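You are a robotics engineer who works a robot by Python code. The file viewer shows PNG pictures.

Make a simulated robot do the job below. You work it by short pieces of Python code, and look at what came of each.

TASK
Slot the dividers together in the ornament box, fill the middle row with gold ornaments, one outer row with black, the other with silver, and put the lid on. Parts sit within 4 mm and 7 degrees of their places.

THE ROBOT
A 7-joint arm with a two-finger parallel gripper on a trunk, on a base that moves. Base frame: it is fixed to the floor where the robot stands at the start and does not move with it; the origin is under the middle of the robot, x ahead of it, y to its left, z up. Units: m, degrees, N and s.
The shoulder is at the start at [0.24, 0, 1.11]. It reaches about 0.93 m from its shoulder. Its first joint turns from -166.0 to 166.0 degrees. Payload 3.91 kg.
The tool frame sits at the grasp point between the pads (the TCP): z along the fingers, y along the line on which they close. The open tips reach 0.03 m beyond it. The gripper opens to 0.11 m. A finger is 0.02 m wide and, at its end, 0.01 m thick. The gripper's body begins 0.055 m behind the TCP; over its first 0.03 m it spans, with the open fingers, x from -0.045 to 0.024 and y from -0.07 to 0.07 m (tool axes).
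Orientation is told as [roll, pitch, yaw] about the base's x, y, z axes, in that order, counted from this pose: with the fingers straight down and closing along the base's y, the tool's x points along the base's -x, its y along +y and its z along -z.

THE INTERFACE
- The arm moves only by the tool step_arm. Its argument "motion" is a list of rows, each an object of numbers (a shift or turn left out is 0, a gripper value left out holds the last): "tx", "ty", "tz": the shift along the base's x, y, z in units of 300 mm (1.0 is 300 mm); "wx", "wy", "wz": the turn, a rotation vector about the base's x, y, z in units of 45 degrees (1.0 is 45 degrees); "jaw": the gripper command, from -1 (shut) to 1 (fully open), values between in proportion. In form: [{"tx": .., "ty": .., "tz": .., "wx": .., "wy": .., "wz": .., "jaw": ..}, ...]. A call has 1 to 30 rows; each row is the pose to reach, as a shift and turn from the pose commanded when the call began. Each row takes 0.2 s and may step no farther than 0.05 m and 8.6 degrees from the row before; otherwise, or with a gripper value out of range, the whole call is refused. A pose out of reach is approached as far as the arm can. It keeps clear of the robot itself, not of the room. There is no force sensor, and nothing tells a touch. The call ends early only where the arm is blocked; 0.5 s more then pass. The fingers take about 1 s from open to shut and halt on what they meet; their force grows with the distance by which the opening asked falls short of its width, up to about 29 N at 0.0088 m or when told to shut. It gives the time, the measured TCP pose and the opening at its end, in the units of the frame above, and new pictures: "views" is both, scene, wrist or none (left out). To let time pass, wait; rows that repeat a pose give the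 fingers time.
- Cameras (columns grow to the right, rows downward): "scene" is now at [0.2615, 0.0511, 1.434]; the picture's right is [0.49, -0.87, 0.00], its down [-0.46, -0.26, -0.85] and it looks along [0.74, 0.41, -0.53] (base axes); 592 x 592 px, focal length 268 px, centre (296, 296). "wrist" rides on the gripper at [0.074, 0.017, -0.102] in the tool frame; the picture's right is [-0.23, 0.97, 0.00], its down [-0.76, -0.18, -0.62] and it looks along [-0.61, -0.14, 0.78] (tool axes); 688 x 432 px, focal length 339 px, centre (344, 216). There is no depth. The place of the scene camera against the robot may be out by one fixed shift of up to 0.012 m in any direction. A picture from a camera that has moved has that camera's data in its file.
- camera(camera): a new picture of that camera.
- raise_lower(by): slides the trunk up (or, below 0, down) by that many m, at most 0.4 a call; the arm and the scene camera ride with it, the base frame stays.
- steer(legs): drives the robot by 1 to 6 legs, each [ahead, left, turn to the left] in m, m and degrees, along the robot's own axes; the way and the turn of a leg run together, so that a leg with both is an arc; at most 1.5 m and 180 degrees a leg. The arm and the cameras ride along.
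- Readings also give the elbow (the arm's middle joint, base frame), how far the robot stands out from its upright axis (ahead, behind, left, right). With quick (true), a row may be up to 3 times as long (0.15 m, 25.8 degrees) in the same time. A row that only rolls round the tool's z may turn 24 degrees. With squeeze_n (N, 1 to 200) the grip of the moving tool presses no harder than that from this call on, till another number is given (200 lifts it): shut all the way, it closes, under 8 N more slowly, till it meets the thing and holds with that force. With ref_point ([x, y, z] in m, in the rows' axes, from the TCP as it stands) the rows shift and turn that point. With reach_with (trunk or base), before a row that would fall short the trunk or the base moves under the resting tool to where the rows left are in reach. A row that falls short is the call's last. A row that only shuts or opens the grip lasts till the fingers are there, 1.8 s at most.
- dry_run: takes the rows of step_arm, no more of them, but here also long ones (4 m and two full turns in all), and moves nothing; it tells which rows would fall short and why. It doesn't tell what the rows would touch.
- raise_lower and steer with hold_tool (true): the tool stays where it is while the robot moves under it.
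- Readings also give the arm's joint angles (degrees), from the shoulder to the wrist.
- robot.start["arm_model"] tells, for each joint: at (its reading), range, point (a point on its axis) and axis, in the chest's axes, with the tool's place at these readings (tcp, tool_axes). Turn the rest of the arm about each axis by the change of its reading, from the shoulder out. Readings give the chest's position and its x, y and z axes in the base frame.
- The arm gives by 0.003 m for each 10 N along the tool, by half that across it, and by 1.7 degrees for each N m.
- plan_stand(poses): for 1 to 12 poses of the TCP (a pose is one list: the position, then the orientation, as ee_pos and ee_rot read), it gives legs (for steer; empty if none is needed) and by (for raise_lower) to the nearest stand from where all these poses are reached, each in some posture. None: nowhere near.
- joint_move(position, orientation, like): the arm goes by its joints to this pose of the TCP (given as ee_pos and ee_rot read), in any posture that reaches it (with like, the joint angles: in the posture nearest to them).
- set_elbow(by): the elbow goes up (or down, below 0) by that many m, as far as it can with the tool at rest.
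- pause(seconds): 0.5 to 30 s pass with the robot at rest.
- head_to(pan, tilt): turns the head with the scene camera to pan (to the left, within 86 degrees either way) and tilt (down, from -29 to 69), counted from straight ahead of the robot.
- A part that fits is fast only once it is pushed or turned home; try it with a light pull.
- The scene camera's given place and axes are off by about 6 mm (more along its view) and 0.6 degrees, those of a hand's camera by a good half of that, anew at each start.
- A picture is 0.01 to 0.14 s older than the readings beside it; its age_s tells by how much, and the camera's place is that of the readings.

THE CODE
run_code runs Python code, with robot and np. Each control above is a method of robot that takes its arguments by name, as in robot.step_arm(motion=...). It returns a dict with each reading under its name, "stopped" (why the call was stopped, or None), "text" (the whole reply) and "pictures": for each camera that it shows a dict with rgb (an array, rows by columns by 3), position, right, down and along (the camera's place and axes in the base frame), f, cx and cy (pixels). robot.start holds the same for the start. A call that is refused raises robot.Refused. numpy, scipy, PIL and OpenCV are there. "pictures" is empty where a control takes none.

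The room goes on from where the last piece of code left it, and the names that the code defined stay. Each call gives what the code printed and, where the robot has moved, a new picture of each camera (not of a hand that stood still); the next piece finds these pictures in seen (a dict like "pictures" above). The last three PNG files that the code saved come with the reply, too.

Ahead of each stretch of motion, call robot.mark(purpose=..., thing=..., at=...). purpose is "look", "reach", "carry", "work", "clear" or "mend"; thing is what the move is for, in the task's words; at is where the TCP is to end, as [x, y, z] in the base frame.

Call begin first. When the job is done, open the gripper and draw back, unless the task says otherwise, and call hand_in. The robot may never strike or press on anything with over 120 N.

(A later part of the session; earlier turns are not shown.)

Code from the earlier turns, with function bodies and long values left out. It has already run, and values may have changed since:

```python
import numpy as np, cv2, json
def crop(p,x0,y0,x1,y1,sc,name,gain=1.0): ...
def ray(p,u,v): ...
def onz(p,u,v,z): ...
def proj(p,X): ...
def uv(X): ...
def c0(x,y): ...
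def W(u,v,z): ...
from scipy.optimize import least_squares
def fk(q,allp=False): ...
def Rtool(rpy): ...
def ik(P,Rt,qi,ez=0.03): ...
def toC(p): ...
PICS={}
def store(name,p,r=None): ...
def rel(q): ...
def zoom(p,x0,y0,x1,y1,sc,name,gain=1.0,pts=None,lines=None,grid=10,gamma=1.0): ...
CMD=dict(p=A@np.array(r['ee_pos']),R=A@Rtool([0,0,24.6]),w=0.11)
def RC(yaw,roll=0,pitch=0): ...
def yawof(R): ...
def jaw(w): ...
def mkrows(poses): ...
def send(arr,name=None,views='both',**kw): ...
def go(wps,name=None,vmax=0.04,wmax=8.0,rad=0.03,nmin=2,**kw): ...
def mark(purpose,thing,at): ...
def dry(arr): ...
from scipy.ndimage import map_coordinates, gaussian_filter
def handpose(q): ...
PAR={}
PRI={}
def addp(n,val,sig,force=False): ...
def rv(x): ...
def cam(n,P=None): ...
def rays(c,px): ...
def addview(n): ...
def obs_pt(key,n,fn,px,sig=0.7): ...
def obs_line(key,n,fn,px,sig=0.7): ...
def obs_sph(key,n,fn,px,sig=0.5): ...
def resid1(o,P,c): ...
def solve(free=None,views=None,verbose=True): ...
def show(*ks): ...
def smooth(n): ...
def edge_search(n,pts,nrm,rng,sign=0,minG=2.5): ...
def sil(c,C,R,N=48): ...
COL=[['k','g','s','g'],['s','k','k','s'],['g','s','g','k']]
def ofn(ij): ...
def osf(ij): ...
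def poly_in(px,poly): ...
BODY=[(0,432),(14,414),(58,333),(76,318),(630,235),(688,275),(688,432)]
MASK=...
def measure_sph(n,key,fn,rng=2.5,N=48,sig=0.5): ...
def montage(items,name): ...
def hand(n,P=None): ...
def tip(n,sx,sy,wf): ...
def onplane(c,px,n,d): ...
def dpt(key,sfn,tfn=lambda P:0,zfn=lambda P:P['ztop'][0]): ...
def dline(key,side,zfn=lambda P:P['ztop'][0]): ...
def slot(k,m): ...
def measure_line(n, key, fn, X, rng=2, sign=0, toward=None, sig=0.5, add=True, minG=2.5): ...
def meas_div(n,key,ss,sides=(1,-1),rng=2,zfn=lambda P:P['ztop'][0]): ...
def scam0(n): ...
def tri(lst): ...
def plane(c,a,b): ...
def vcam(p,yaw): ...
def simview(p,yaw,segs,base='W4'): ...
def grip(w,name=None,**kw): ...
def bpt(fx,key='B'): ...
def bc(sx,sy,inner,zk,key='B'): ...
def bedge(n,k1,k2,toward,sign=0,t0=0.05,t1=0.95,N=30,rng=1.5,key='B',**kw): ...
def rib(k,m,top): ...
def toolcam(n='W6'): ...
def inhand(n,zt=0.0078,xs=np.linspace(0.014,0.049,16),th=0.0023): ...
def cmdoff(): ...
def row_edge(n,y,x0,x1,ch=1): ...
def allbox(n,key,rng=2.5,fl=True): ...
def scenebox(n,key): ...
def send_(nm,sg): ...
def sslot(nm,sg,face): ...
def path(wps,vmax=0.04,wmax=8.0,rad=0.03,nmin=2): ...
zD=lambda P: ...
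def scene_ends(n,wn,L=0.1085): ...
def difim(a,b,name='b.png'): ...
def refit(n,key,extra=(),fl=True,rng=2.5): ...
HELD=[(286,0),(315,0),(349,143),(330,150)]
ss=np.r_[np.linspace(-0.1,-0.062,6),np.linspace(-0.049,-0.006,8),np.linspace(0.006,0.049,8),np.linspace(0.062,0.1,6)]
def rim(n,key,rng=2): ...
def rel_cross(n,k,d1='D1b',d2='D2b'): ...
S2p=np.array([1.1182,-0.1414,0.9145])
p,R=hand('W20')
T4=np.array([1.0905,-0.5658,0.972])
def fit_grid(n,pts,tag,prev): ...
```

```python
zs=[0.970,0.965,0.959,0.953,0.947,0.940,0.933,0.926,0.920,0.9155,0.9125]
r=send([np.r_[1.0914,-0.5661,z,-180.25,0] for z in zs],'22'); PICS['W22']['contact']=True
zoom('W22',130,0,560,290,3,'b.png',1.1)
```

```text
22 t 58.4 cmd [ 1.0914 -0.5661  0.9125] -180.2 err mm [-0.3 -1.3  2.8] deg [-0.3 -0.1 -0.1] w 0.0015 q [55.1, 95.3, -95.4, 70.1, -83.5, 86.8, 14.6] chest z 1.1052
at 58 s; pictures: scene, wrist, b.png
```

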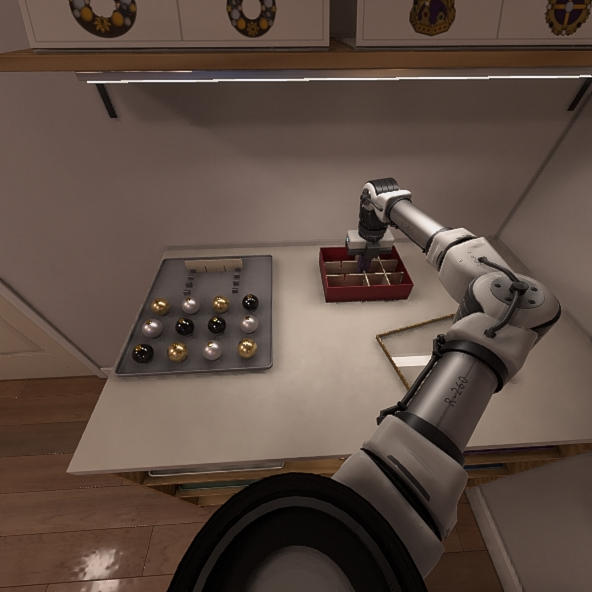

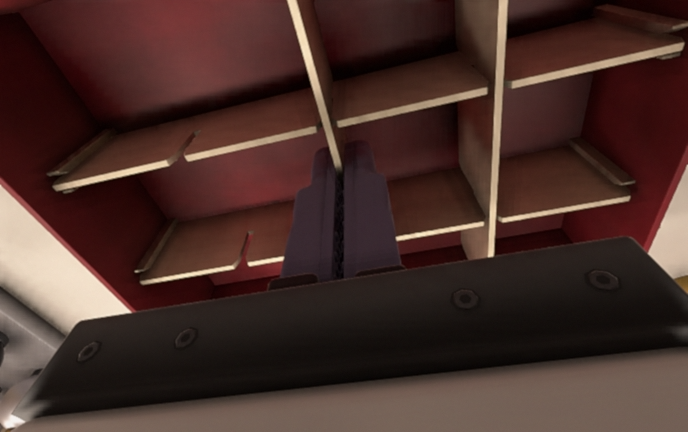

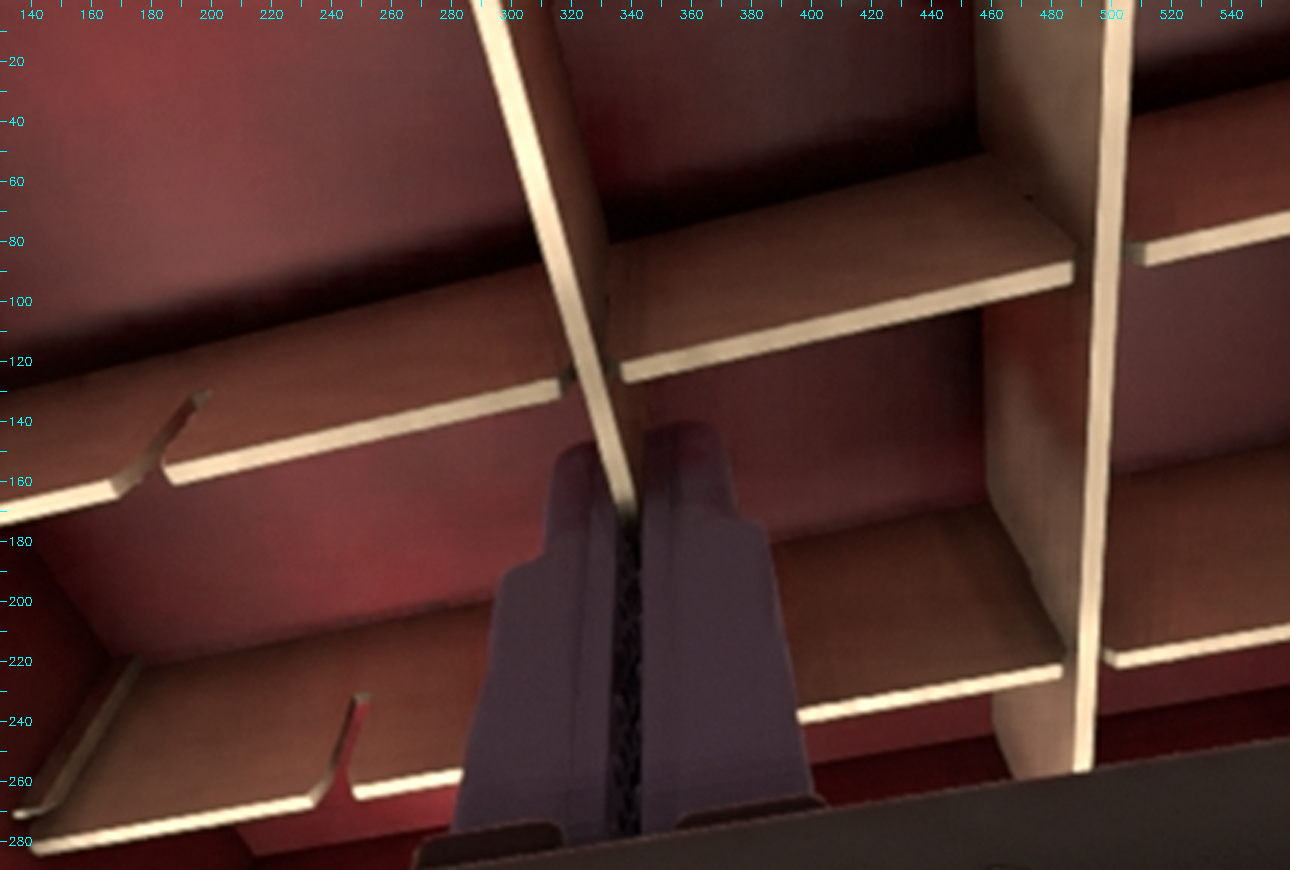

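```python
mark('clear','second short divider',(1.0914,-0.5661,0.975))
r=grip(0.018)
S3p=np.array([1.1490,-0.1416,0.9145])
mark('reach','third short divider',S3p)
r=go([(1.0914,-0.5661,0.985,-180.25,0.018,0.8),(S3p[0],S3p[1],0.985,-90.05,0.018),(S3p[0],S3p[1],0.95,-90.05,0.018,0.45),(*S3p,-90.05,0.018,0.4)],'23',vmax=0.045,rad=0.025)
inhand('W23'); zoom('W23',270,0,560,280,3,'a.png',1.2)
```

```text
None t 59.1 cmd [ 1.0914 -0.5661  0.9125] -180.2 err mm [-0.4 -1.6  1.3] deg [ 0.2 -0.1  0.1] w 0.0177 q [55.2, 95.1, -95.2, 70.0, -83.3, 86.7, 14.3] chest z 1.1051 
23 t 63.1 cmd [ 1.149  -0.1416  0.9145] -90.0 err mm [-0.9 -1.1 -1.7] deg [-0.2  0.  -0. ] w 0.0177 q [7.9, 93.1, -93.6, 51.3, -85.4, 89.3, -46.8] chest z 1.1047 
W23 side 1 angle 0.17 y@0 mm 0.25 y@.03 0.34 rms 0.01 16
W23 side -1 angle -0.13 y@0 mm -0.47 y@.03 -0.54 rms 0.54 16
at 63 s; pictures: scene, wrist, a.png
```

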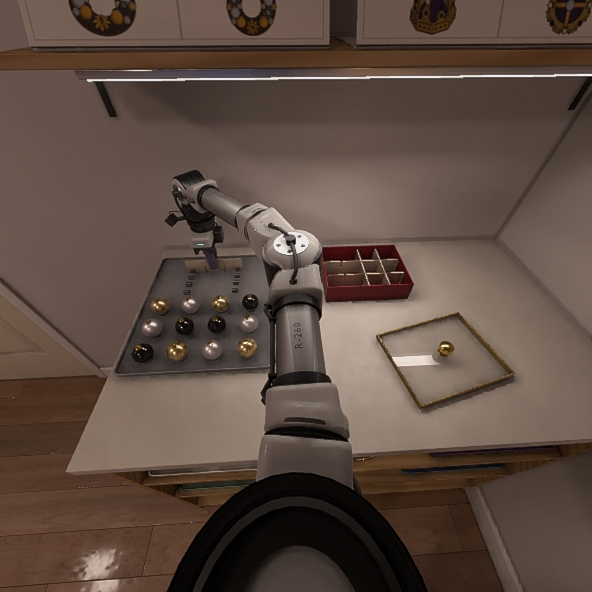

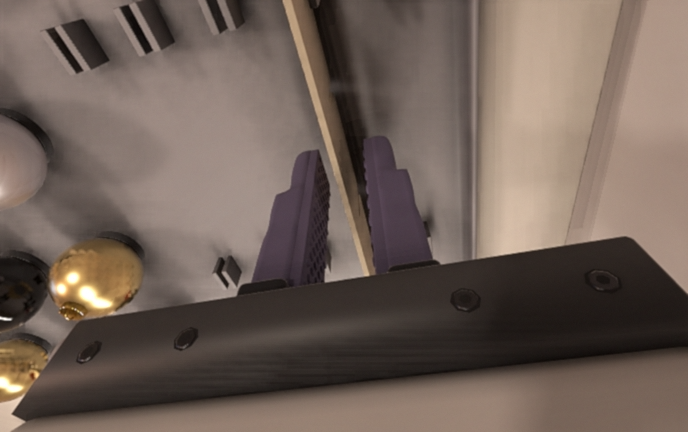

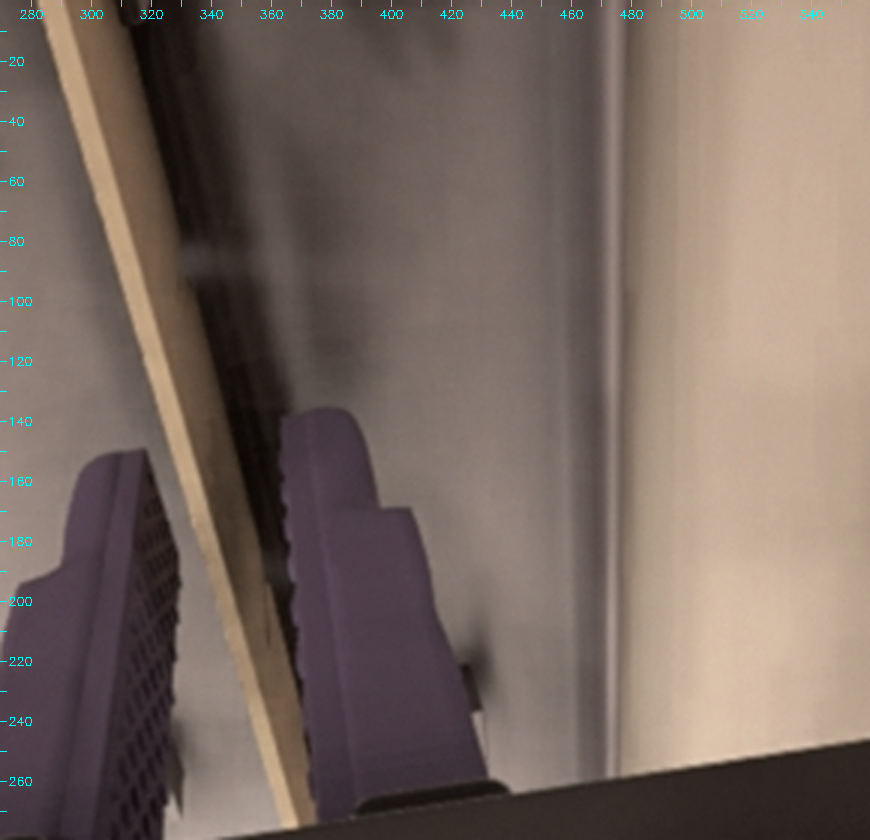

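```python
r=grip(0.0)
T5=np.array([1.0914,-0.5110,0.972])
mark('carry','third short divider',(T5[0],T5[1],0.913))
r=go([(S3p[0],S3p[1],0.94,-90.05,0,0.4),(S3p[0],S3p[1],0.995,-90.05,0),(T5[0],T5[1]+0.008,0.995,-180.25,0),(*T5,-180.25,0,0.35)],'24',vmax=0.045,rad=0.02)
zoom('W24',210,0,640,290,3,'b.png',1.1)
montage([('W24',305,40,365,130,6,dict(gain=1.3)),('W21',305,40,365,130,6,dict(gain=1.3))],'c.png')
```

```text
None t 63.9 cmd [ 1.149  -0.1416  0.9145] -90.0 err mm [-1.2 -1.2 -1.6] deg [-0.2  0.  -0. ] w 0.0019 q [7.9, 93.1, -93.6, 51.4, -85.4, 89.3, -46.8] chest z 1.1047 
24 t 67.6 cmd [ 1.0914 -0.511   0.972 ] -180.2 err mm [-0.  -0.2  1.4] deg [-0.3 -0.1  0.1] w 0.0018 q [52.6, 100.0, -91.6, 74.2, -80.2, 91.3, 21.3] chest z 1.1041
at 68 s; pictures: scene, wrist, b.png, c.png
```

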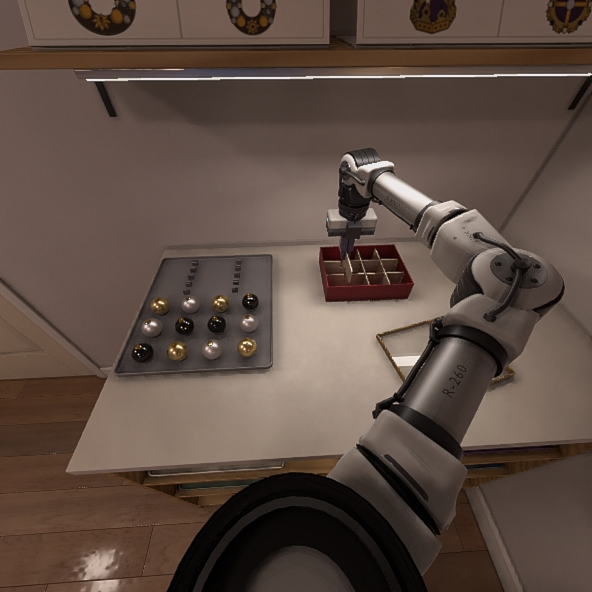

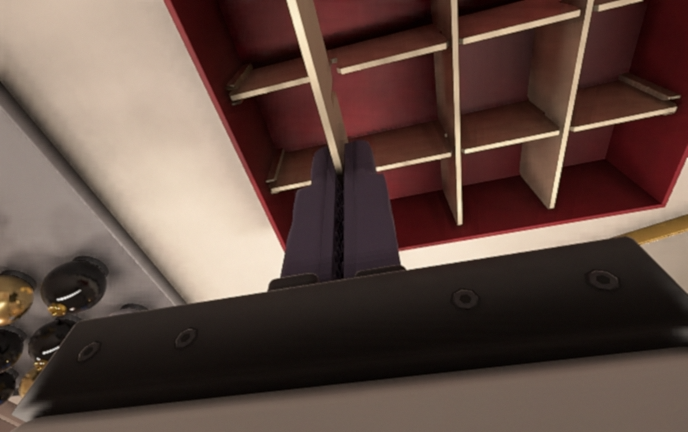

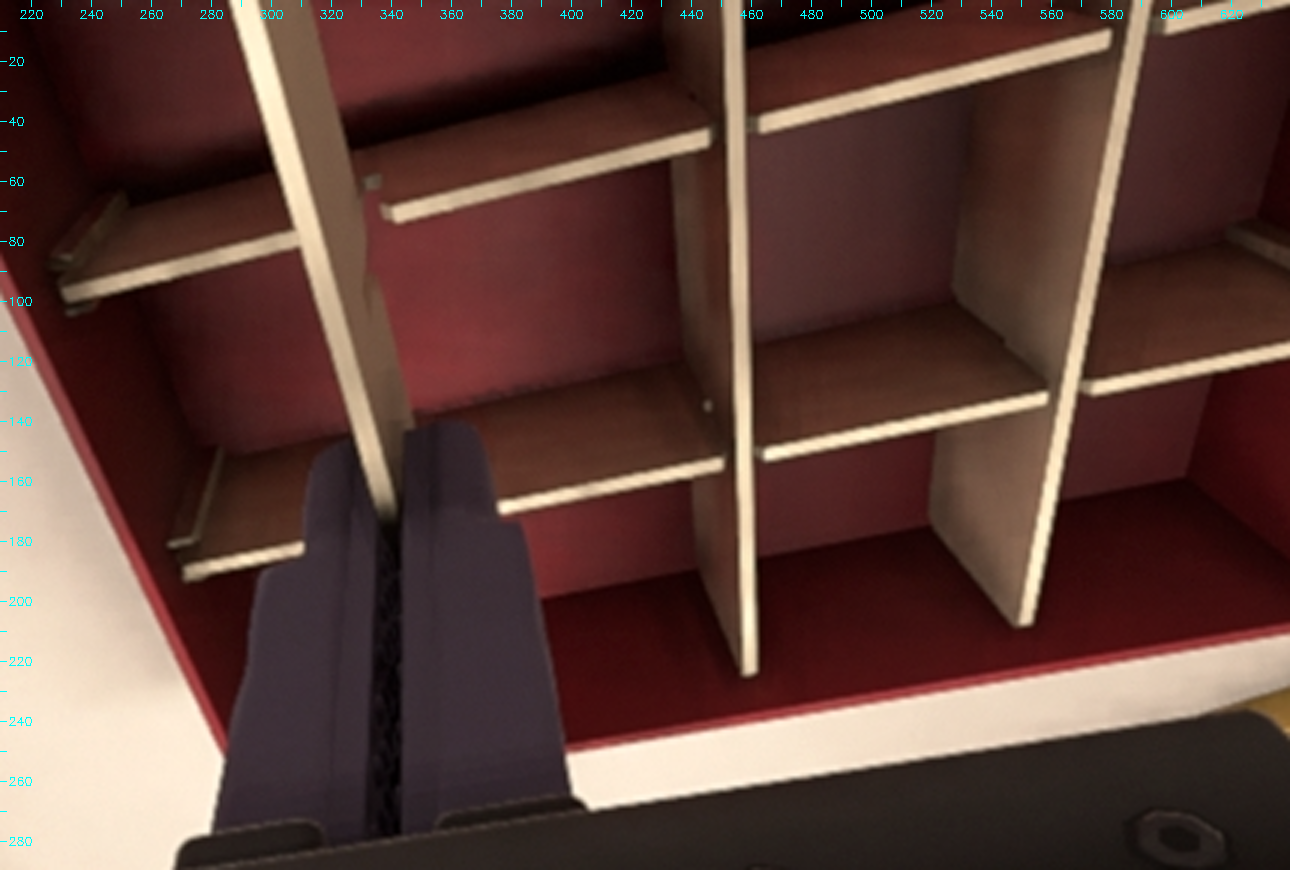

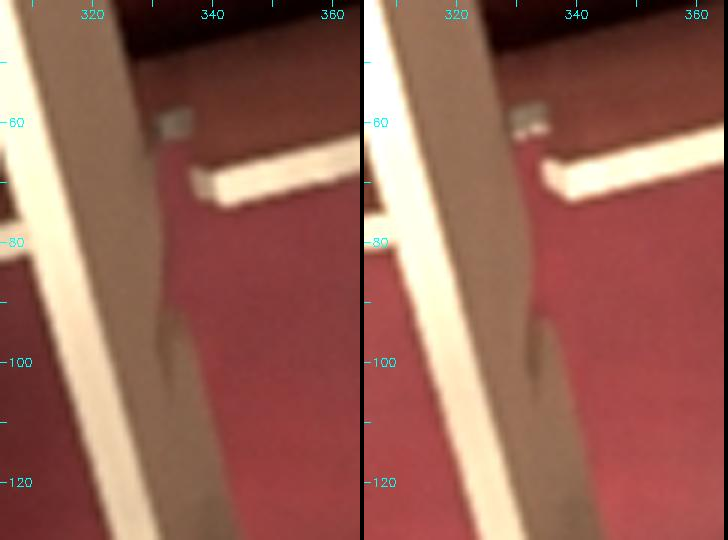

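```python
E=fit_grid('24',[('D2',1,-1,(340.7,70.8)),('D2',0,1,(446.3,45)),('D2',0,-1,(462.7,41)),('D2',-1,1,(579.5,12.7)),('D1',0,1,(450.5,154)),('D1',0,-1,(464,151)),('D1',-1,1,(558.5,132.3)),('D1',-1,-1,(572.3,129))],'d',('Bc','D1c','D2c'))
rel_cross('W24',1,'D1d','D2d'); inhand('W24')
```

```text
Bd [1091.9 -566.9   -4. ] +- [0.7 0.6 3. ]
D1d [1063.7 -566.5 1566.4] +- [0.6 0.6 2.7]
D2d [1119.2 -566.9 1566. ] +- [0.6 0.6 2.1]
dW24 [-0.1  0.1  0.5 -0.3  0.3 -0. ] +- [0.6 0.6 0.2 1.3 1.4 1.4]
hand [ 1.0915 -0.5104  0.9735] 179.84940389761437 -cmd [0.1 0.6 1.5]
slots [ 1.064  -0.5113  0.9068] [ 1.1194 -0.5117  0.9068] mid [ 1.0917 -0.5115  0.9068] dir -0.394955153324608 mid-hand mm [  0.2  -1.1 -66.6]
W24 side 1 angle -0.19 y@0 mm 1.24 y@.03 1.13 rms 0.04 16
W24 side -1 angle 0.16 y@0 mm -1.52 y@.03 -1.44 rms 0.06 16
at 68 s; pictures: none, as the robot has not moved
```

```python
zs=[0.970,0.965,0.959,0.953,0.947,0.940,0.933,0.926,0.920,0.9155,0.9120]
r=send([np.r_[1.0913,-0.5121,z,-180.35,0] for z in zs],'25'); PICS['W25']['contact']=True
zoom('W25',170,0,688,290,2,'b.png',1.1)
```

```text
25 t 70.1 cmd [ 1.0913 -0.5121  0.912 ] -180.4 err mm [ 0.5 -0.9  1. ] deg [0.1 0.2 0.3] w 0.0018 q [52.9, 95.6, -94.9, 75.0, -83.2, 86.9, 21.5] chest z 1.1041
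at 70 s; pictures: scene, wrist, b.png
```

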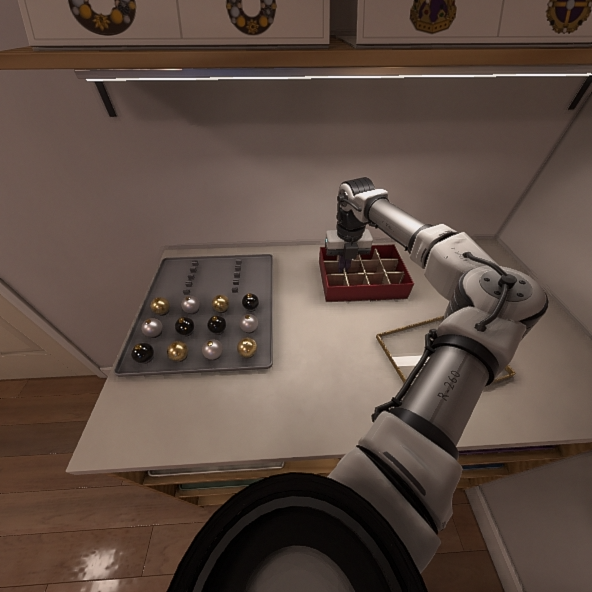

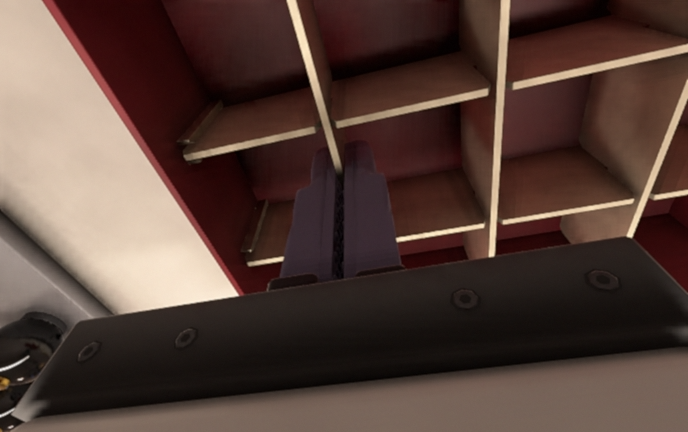

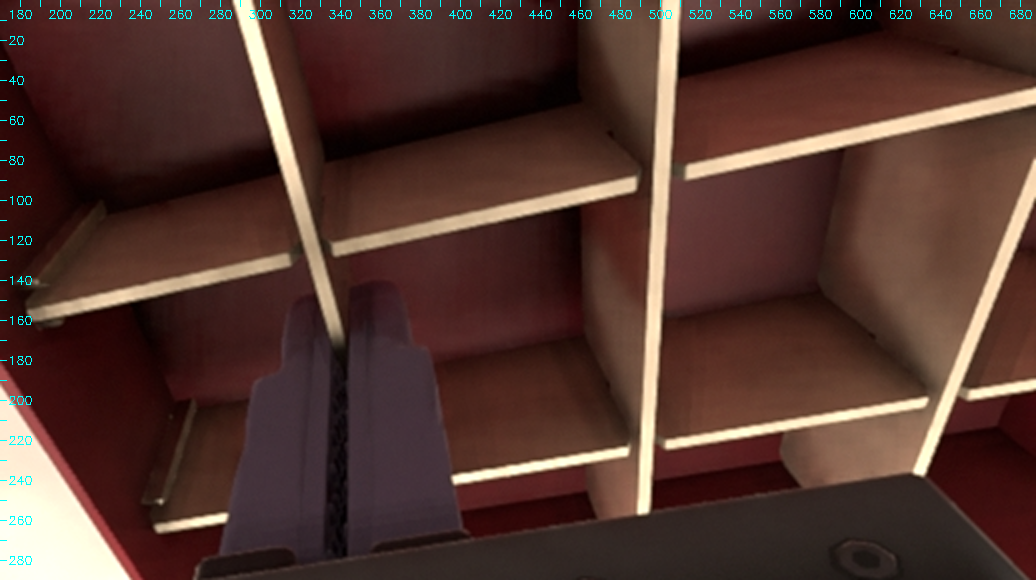

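```python
def capview(n,ij,hw=0.016,sc=None):
    c=cam(n); X=np.r_[PAR['o%d%d'%ij],0.909]; px=proj(c,X); d=np.linalg.norm(X-c['position']); h=int(hw/d*340*1.15)
    el=np.degrees(np.arcsin((c['position'][2]-X[2])/d)); print(n,ij,px.round(1),'dist',round(d,3),'elev',round(el))
    x0=int(np.clip(px[0]-h,0,688-2*h)); y0=int(np.clip(px[1]-h,0,432-2*h))
    return (n,x0,y0,x0+2*h,y0+2*h,max(1,int(440/(2*h))),dict(gain=1.2,gamma=0.8))
for n in('W11','W23'): addview(n)
montage([capview('W4',(0,1)),capview('W4',(0,2)),capview('W4',(1,2))],'a.png')
montage([capview('W11',(1,0)),capview('W11',(2,1)),capview('W16',(2,1))],'b.png')
montage([capview('W20',(2,2)),capview('W16',(1,2)),capview('W23',(2,2))],'c.png')
```

```text
W4 (0, 1) [434.7  57.9] dist 0.11 elev 71
W4 (0, 2) [448.3 243.9] dist 0.149 elev 44
W4 (1, 2) [622.9 214.9] dist 0.172 elev 37
W11 (1, 0) [128.6  39.5] dist 0.122 elev 59
W11 (2, 1) [ 67.1 252. ] dist 0.189 elev 33
W16 (2, 1) [143.8 138.3] dist 0.133 elev 51
W20 (2, 2) [128.6 302.2] dist 0.203 elev 31
W16 (1, 2) [111.  304.6] dist 0.208 elev 30
W23 (2, 2) [ 69.1 311.9] dist 0.226 elev 27
at 70 s; pictures: a.png, b.png, c.png
```

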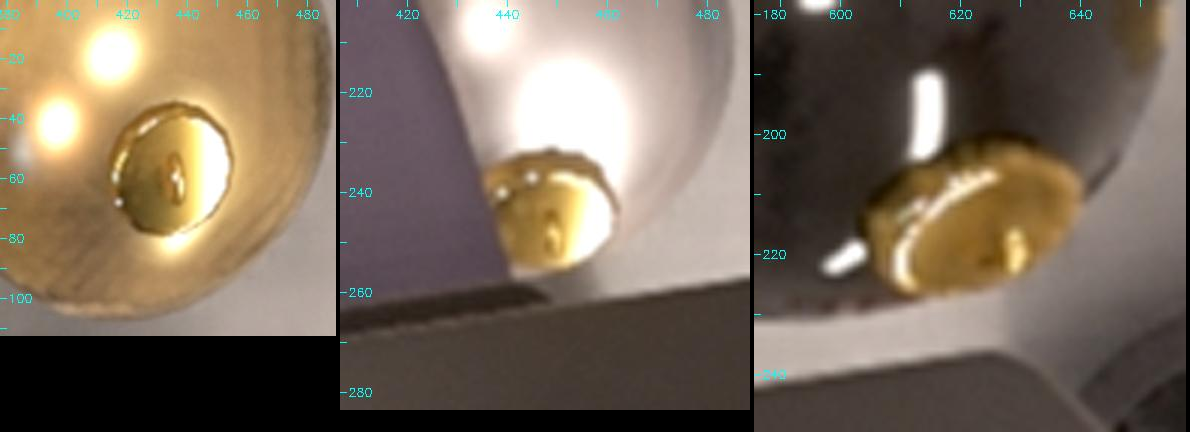

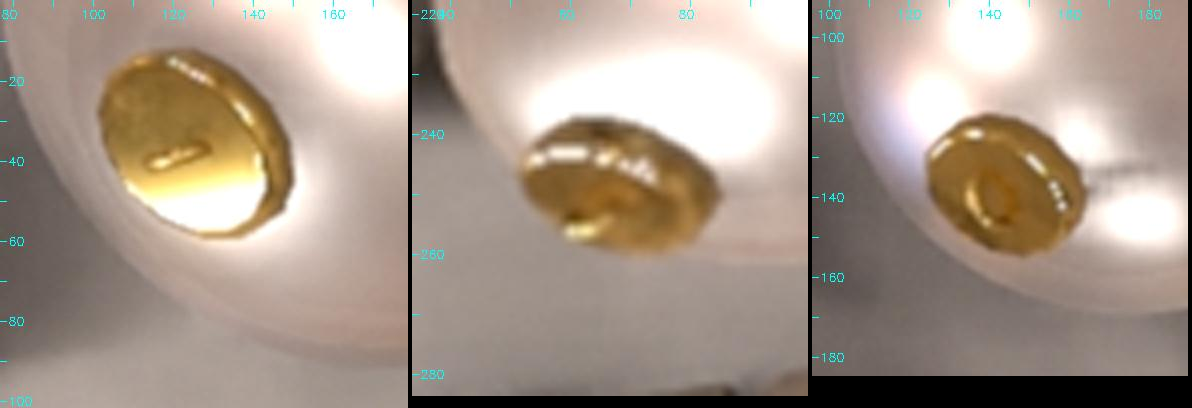

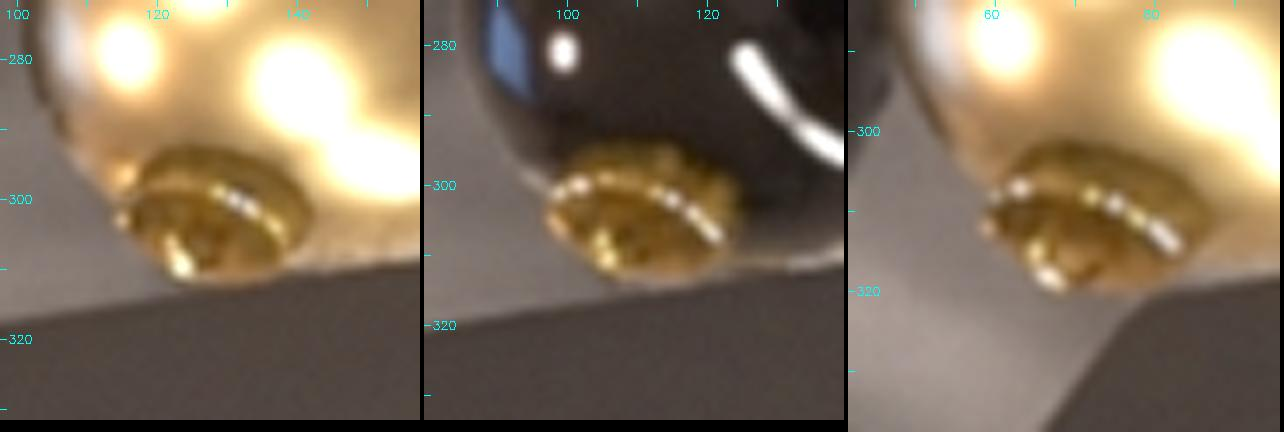

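```python
mark('clear','third short divider',(1.0913,-0.5121,0.975))
r=grip(0.018)
OP=0.056; ZP=0.9140; ZC=0.985
def opos(ij): return PAR['o%d%d'%ij].copy()
o=opos((0,3))
mark('reach','gold ornament',(*o,ZP))
r=go([(1.0913,-0.5121,0.975,-180.35,0.018,0.8),(o[0],o[1],0.985,-90,OP),(o[0],o[1],0.95,-90,OP,0.5),(o[0],o[1],ZP,-90,OP,0.45)],'26',vmax=0.045,rad=0.025)
zoom('W26',230,60,480,290,4,'a.png',1.1)
```

```text
None t 70.8 cmd [ 1.0913 -0.5121  0.912 ] -180.4 err mm [-0.4 -0.4  1.4] deg [0.1 0.2 0.3] w 0.0174 q [52.8, 95.5, -95.0, 75.0, -83.2, 86.8, 21.5] chest z 1.104 
26 t 74.6 cmd [ 0.8619 -0.2544  0.914 ] -90.0 err mm [-0.1  0.1 -0.1] deg [0.2 0.2 0. ] w 0.0556 q [50.1, 95.2, -90.7, 129.1, -86.2, 86.2, -11.5] chest z 1.1083
at 75 s; pictures: scene, wrist, a.png
```

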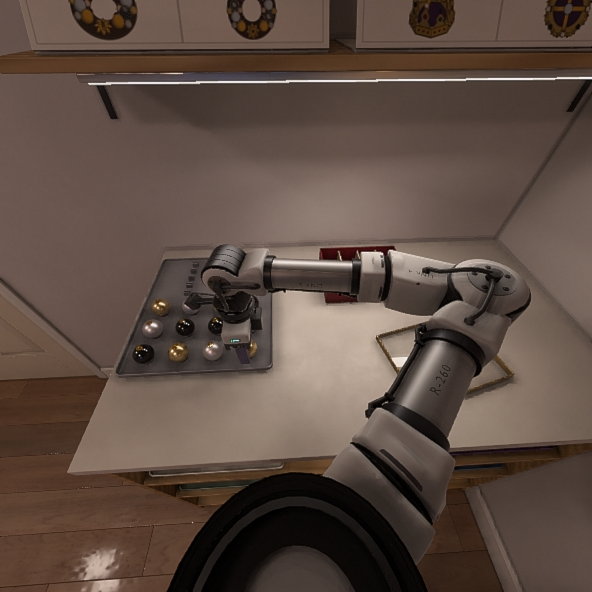

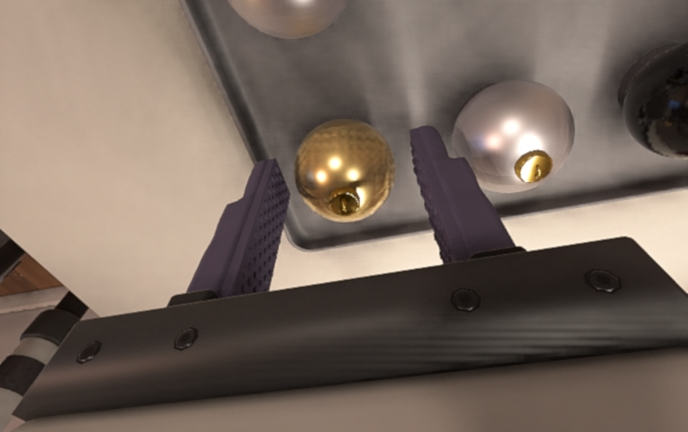

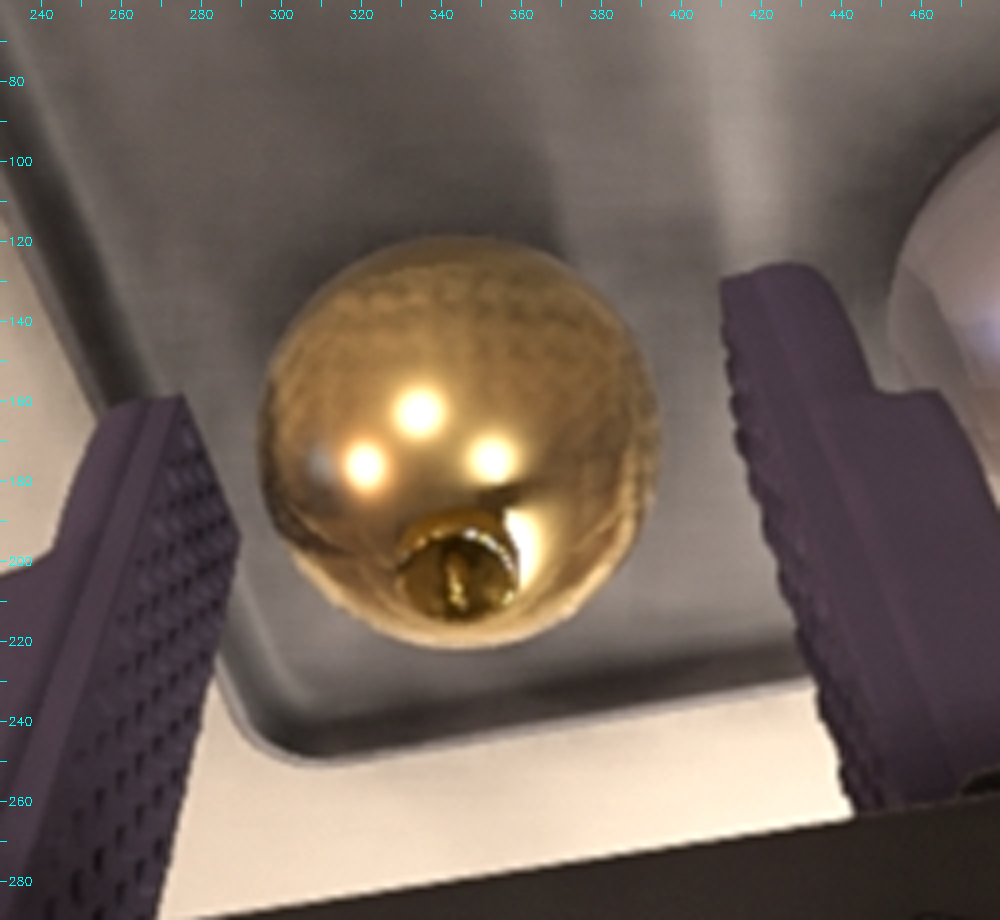

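```python
def ball_in_tool(n,z=0.0283,R=0.0214,C0=None,skip=True):
    tc=toolcam(); C=np.array([0,0,z]) if C0 is None else np.array(C0,float)
    for rng in(6,3,2):
        S=sil(tc,C,R,64); t=np.roll(S,-1,0)-np.roll(S,1,0); nr=np.c_[t[:,1],-t[:,0]]; nr/=np.linalg.norm(nr,axis=1)[:,None]
        ok=np.ones(64,bool)
        if skip: ok=np.abs(nr@np.array([0.97,-0.23]))<0.8
        e=edge_search(n,S[ok],nr[ok],rng,minG=1.5)
        def f(x):
            d=np.r_[x[:2],z]-tc['position']; L=np.linalg.norm(d)
            return np.r_[(np.arccos(rays(tc,e)@d/L)-np.arcsin(x[2]/L))*338.6,(x[2]-0.0214)/0.0003]
        o=least_squares(f,np.r_[C[:2],R],loss='soft_l1',f_scale=0.4,x_scale=1e-3); C[:2]=o.x[:2]; R=o.x[2]
    print(n,'ball in tool mm',(C*1000).round(1),'R',round(R*1000,2),'n',len(e),'med',np.median(np.abs(o.fun)).round(2)); return C,e
C,e=ball_in_tool('W26',skip=False)
r=grip(0.0,'27',squeeze_n=8)
C,e=ball_in_tool('W27')
zoom('W27',230,60,480,290,4,'a.png',1.1,pts=e)
```

```text
W26 ball in tool mm [-0.8 -1.  28.3] R 20.82 n 64 med 0.59
27 t 76.2 cmd [ 0.8619 -0.2544  0.914 ] -90.0 err mm [-0.2  0.   0. ] deg [0.2 0.2 0. ] w 0.0438 q [50.1, 95.2, -90.7, 129.1, -86.2, 86.2, -11.5] chest z 1.1083 
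W27 ball in tool mm [-0.8  0.1 28.3] R 20.76 n 38 med 0.39
at 76 s; pictures: scene, wrist, a.png
```

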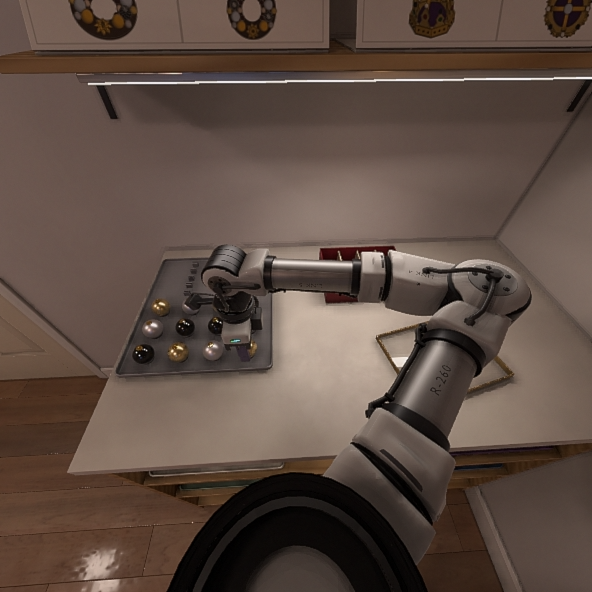

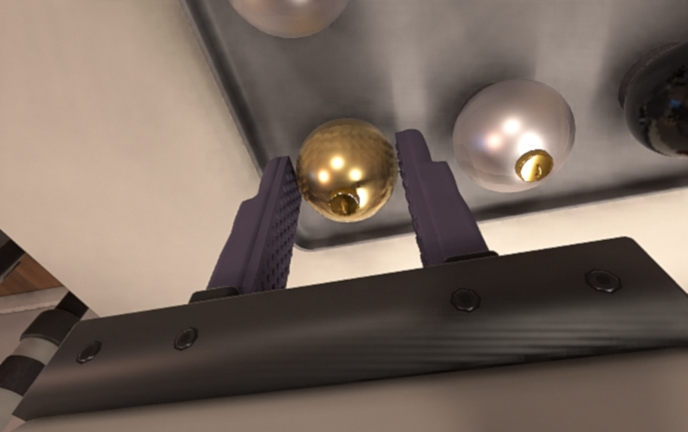

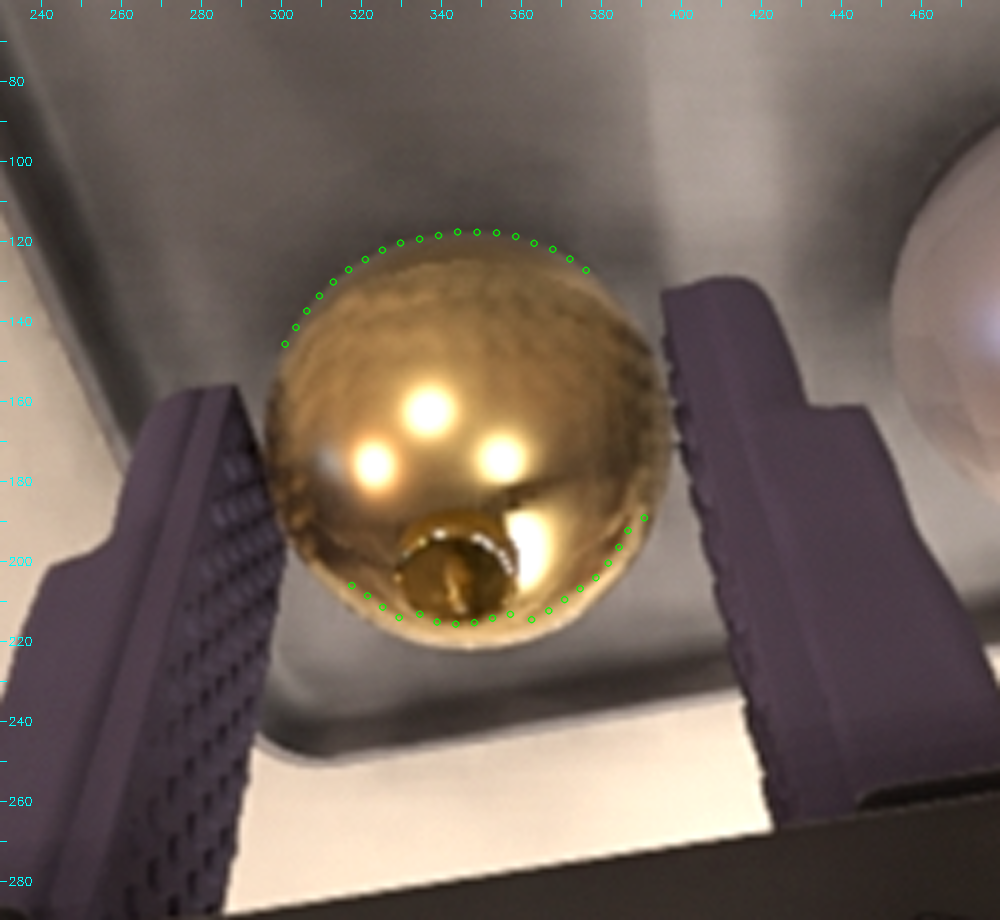

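```python
def ball_fit(n,C0=(0,0,0.0295),R=0.022,rngs=(3,1.5,1.2),verbose=True):
    tc=toolcam(); C=np.array(C0,float)
    for rng in rngs:
        S=sil(tc,C,R,72); t=np.roll(S,-1,0)-np.roll(S,1,0); nr=np.c_[t[:,1],-t[:,0]]; nr/=np.linalg.norm(nr,axis=1)[:,None]
        e=edge_search(n,S,nr,rng,minG=1.5)
        def f(x):
            d=x-tc['position']; L=np.linalg.norm(d)
            return np.r_[(np.arccos(rays(tc,e)@d/L)-np.arcsin(R/L))*338.6,(x[2]-0.029)/0.003]
        o=least_squares(f,C,loss='cauchy',f_scale=0.4,x_scale=1e-3); C=o.x
    if verbose: print(n,'ball in tool mm',(C*1000).round(1),'n',len(e),'med',np.median(np.abs(o.fun)).round(2))
    return C,e
for R_ in(0.0215,0.022):
    C,e=ball_fit('W26',(-0.002,-0.001,0.0295),R_); C,e=ball_fit('W27',(-0.002,0,0.0295),R_)
zoom('W27',270,100,420,240,7,'a.png',1.1,pts=e)
# silver neighbour, outer edge
for n in('W26','W27'):
    C2,e2=ball_fit(n,(-0.002,0.0675,0.0295),0.022)
print(hand('W26') if 'dW26' in PAR else handpose(PICS['W26'])[0])
```

```text
W26 ball in tool mm [-2.8 -1.3 31.1] n 71 med 0.24
W27 ball in tool mm [-2.5 -0.4 30.4] n 72 med 0.26
W26 ball in tool mm [-3.1 -1.3 29.9] n 72 med 0.29
W27 ball in tool mm [-2.6 -0.2 29. ] n 72 med 0.29
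W26 ball in tool mm [-2.5 67.  28.3] n 61 med 0.1
W27 ball in tool mm [-2.3 67.4 28.5] n 68 med 0.12
[ 0.8617 -0.2541  0.9138]
at 76 s; pictures: a.png
```

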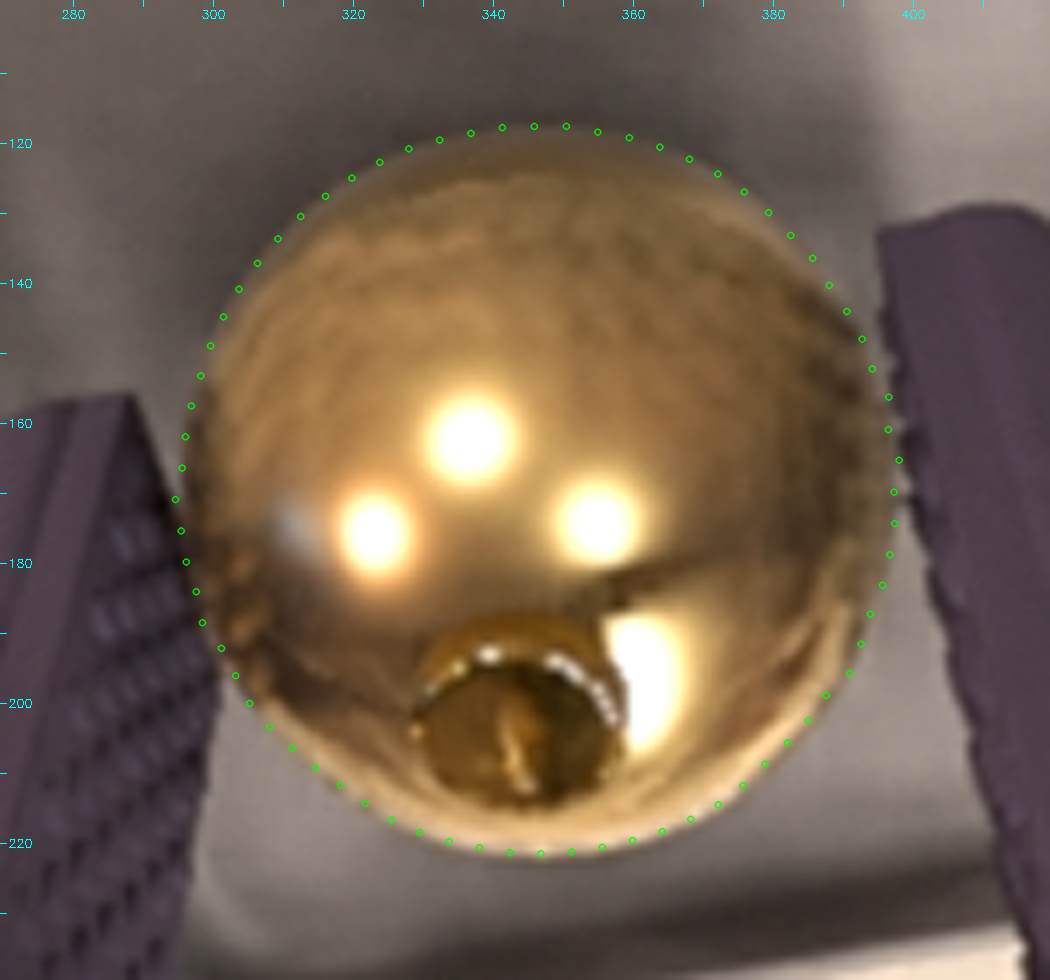

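```python
def edge_prof(n,S,nr,ts):
    im=smooth(n); xy=S[:,None,:]+ts[None,:,None]*nr[:,None,:]
    pr=np.stack([map_coordinates(im[...,c],[xy[...,1],xy[...,0]],order=1,mode='nearest') for c in range(3)],-1)
    return pr
def sph_score(n,c,C,R,masks):
    S=sil(c,C,R,60); t=np.roll(S,-1,0)-np.roll(S,1,0); nr=np.c_[t[:,1],-t[:,0]]; nr/=np.linalg.norm(nr,axis=1)[:,None]
    pr=edge_prof(n,S,nr,np.array([-1.,1.])); g=np.linalg.norm(pr[:,1]-pr[:,0],axis=1)
    return np.sqrt(np.minimum(g,40)),S
def sph_world(n,C0,z=None,R=0.022,span=0.004,masks=None,minvis=0.55):
    c=cam(n); C0=np.array(C0,float); masks=MASK.get(n,[BODY]) if masks is None else masks
    if (C0-c['position'])@c['along']<0.05: return None
    S=sil(c,C0,R,60); ok=(S[:,0]>6)&(S[:,0]<681)&(S[:,1]>6)&(S[:,1]<425)
    for m in masks: ok&=~poly_in(S,m)
    if ok.mean()<minvis: return None
    best=C0.copy()
    for sp,st in((span,0.0005),(0.0005,0.000125)):
        g=np.arange(-sp,sp+1e-9,st); sc=[(sph_score(n,c,best+[a,b,0],R,masks)[0][ok].mean(),a,b) for a in g for b in g]
        s_,a,b=max(sc); best=best+[a,b,0]
    return best,ok.mean(),s_
for n in('W11','W23','W26'): addview(n)
MASK['W11']=MASK['W23']=MASK['W15']; MASK['W26']=[BODY,[(410,130),(432,124),(448,157),(465,158),(515,248),(443,264)],[(276,158),(290,194),(270,292),(186,295),(225,205),(243,197),(255,161)]]
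for z in(0.8855,0.887):
  print('z',z)
  for i in range(3):
    for j in range(4):
        out=[]
        for n in('W2','W3','W4','W10','W11','W15','W16','W20','W23','W26'):
            res=sph_world(n,np.r_[opos((i,j)),z],minvis=0.7)
            if res: out.append(f"{n}:({res[0][0]*1000:.1f},{res[0][1]*1000:.1f})")
        print((i,j),COL[i][j],(opos((i,j))*1000).round(1),' '.join(out))
```

```text
z 0.8855
(0, 0) k [859.9 -27.7] 
(0, 1) g [ 861.2 -103.4] W2:(862.0,-102.6)
(0, 2) s [ 861.4 -178.4] W3:(861.4,-179.4) W15:(860.4,-179.4)
(0, 3) g [ 861.9 -254.4] W2:(861.9,-254.3) W15:(859.5,-256.4) W26:(860.7,-256.4)
(1, 0) s [929.8 -26.7] 
(1, 1) k [ 928.9 -102.9] W15:(928.6,-103.3)
(1, 2) k [ 928.7 -178.8] W3:(929.8,-179.5) W4:(928.8,-179.4) W15:(928.4,-179.4) W16:(927.4,-179.8) W20:(927.0,-180.0)
(1, 3) s [ 929.3 -255.2] W2:(930.7,-254.5) W3:(929.7,-255.2) W26:(928.7,-256.5)
(2, 0) g [997.2 -26.4] W10:(997.1,-28.0)
(2, 1) s [ 996.9 -103.3] W10:(996.9,-103.9) W11:(996.3,-103.1) W15:(996.3,-103.5) W16:(996.5,-103.4)
(2, 2) g [ 996.8 -179.1] W10:(996.8,-179.6) W20:(995.6,-180.2) W23:(997.3,-180.0)
(2, 3) k [ 997.3 -254.5] W3:(997.8,-254.7)
z 0.887
(0, 0) k [859.9 -27.7] 
(0, 1) g [ 861.2 -103.4] W2:(861.0,-103.7)
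(0, 2) s [ 861.4 -178.4] W3:(861.1,-178.7) W15:(861.9,-178.5)
(0, 3) g [ 861.9 -254.4] W2:(860.9,-254.7) W15:(861.3,-255.0) W26:(860.9,-255.7)
(1, 0) s [929.8 -26.7] 
(1, 1) k [ 928.9 -102.9] W15:(929.8,-103.0)
(1, 2) k [ 928.7 -178.8] W3:(928.8,-178.8) W4:(926.8,-178.9) W15:(929.3,-178.6) W16:(928.7,-178.9) W20:(928.3,-179.1)
(1, 3) s [ 929.3 -255.2] W2:(929.3,-254.8) W3:(928.8,-254.0) W26:(927.9,-255.8)
(2, 0) g [997.2 -26.4] W10:(996.6,-27.5)
(2, 1) s [ 996.9 -103.3] W10:(996.5,-103.0) W11:(995.8,-101.5) W15:(996.8,-103.4) W16:(997.3,-103.1)
(2, 2) g [ 996.8 -179.1] W10:(996.2,-177.7) W20:(997.1,-179.2) W23:(998.3,-179.2)
(2, 3) k [ 997.3 -254.5] W3:(996.8,-254.6)
at 76 s; pictures: none, as the robot has not moved
```

```python
def opos(ij): return np.array([[0.8611,0.9289,0.9967][ij[0]],[-0.0272,-0.1032,-0.1791,-0.2551][ij[1]]])
BOX=np.array([1.0915,-0.5666,-0.004])
def cell(i,j):  # i: 0 near..2 far ; j: 0 left..3 right
    x=(i-1)*0.0552; y=[0.0828,0.0276,-0.0276,-0.0828][j]; a=BOX[2]
    return np.array([BOX[0]+np.cos(a)*x-np.sin(a)*y,BOX[1]+np.sin(a)*x+np.cos(a)*y])
ZL=0.9380; ZH=0.9482
def carry(name,thing,ij,yaw,inh,z,off=(0,-0.0005)):
    t=cell(*ij)-(RC(yaw)@np.array([inh[0],inh[1],0]))[:2]+off
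    p0=CMD['p']; y0=CMD['yaw']
    mark('carry',thing,(*t,z))
    return go([(p0[0],p0[1],0.93,y0,0,0.45),(p0[0],p0[1],0.988,y0,0,0.8),(t[0],t[1],0.988,yaw,0),(t[0],t[1],0.96,yaw,0,0.4),(t[0],t[1],z,yaw,0,0.25)],name,vmax=0.042,rad=0.025)
r=carry('28','gold ornament',(1,3),-90,(-0.002,0),ZL)
C,e=ball_fit('W28',(-0.0026,0,0.029))
zoom('W28',200,40,500,290,4,'a.png',1.1); zoom('S28',310,240,430,310,10,'b.png',1.3)
```

```text
28 t 80.2 cmd [ 1.0912 -0.6479  0.938 ] -90.0 err mm [-0.1 -0.1  1.8] deg [ 0.2  0.2 -0.1] w 0.0438 q [55.7, 93.0, -88.7, 57.7, -88.1, 92.9, -88.2] chest z 1.1053 
W28 ball in tool mm [-1.9  0.1 27.2] n 72 med 0.19
at 80 s; pictures: scene, wrist, a.png, b.png
```

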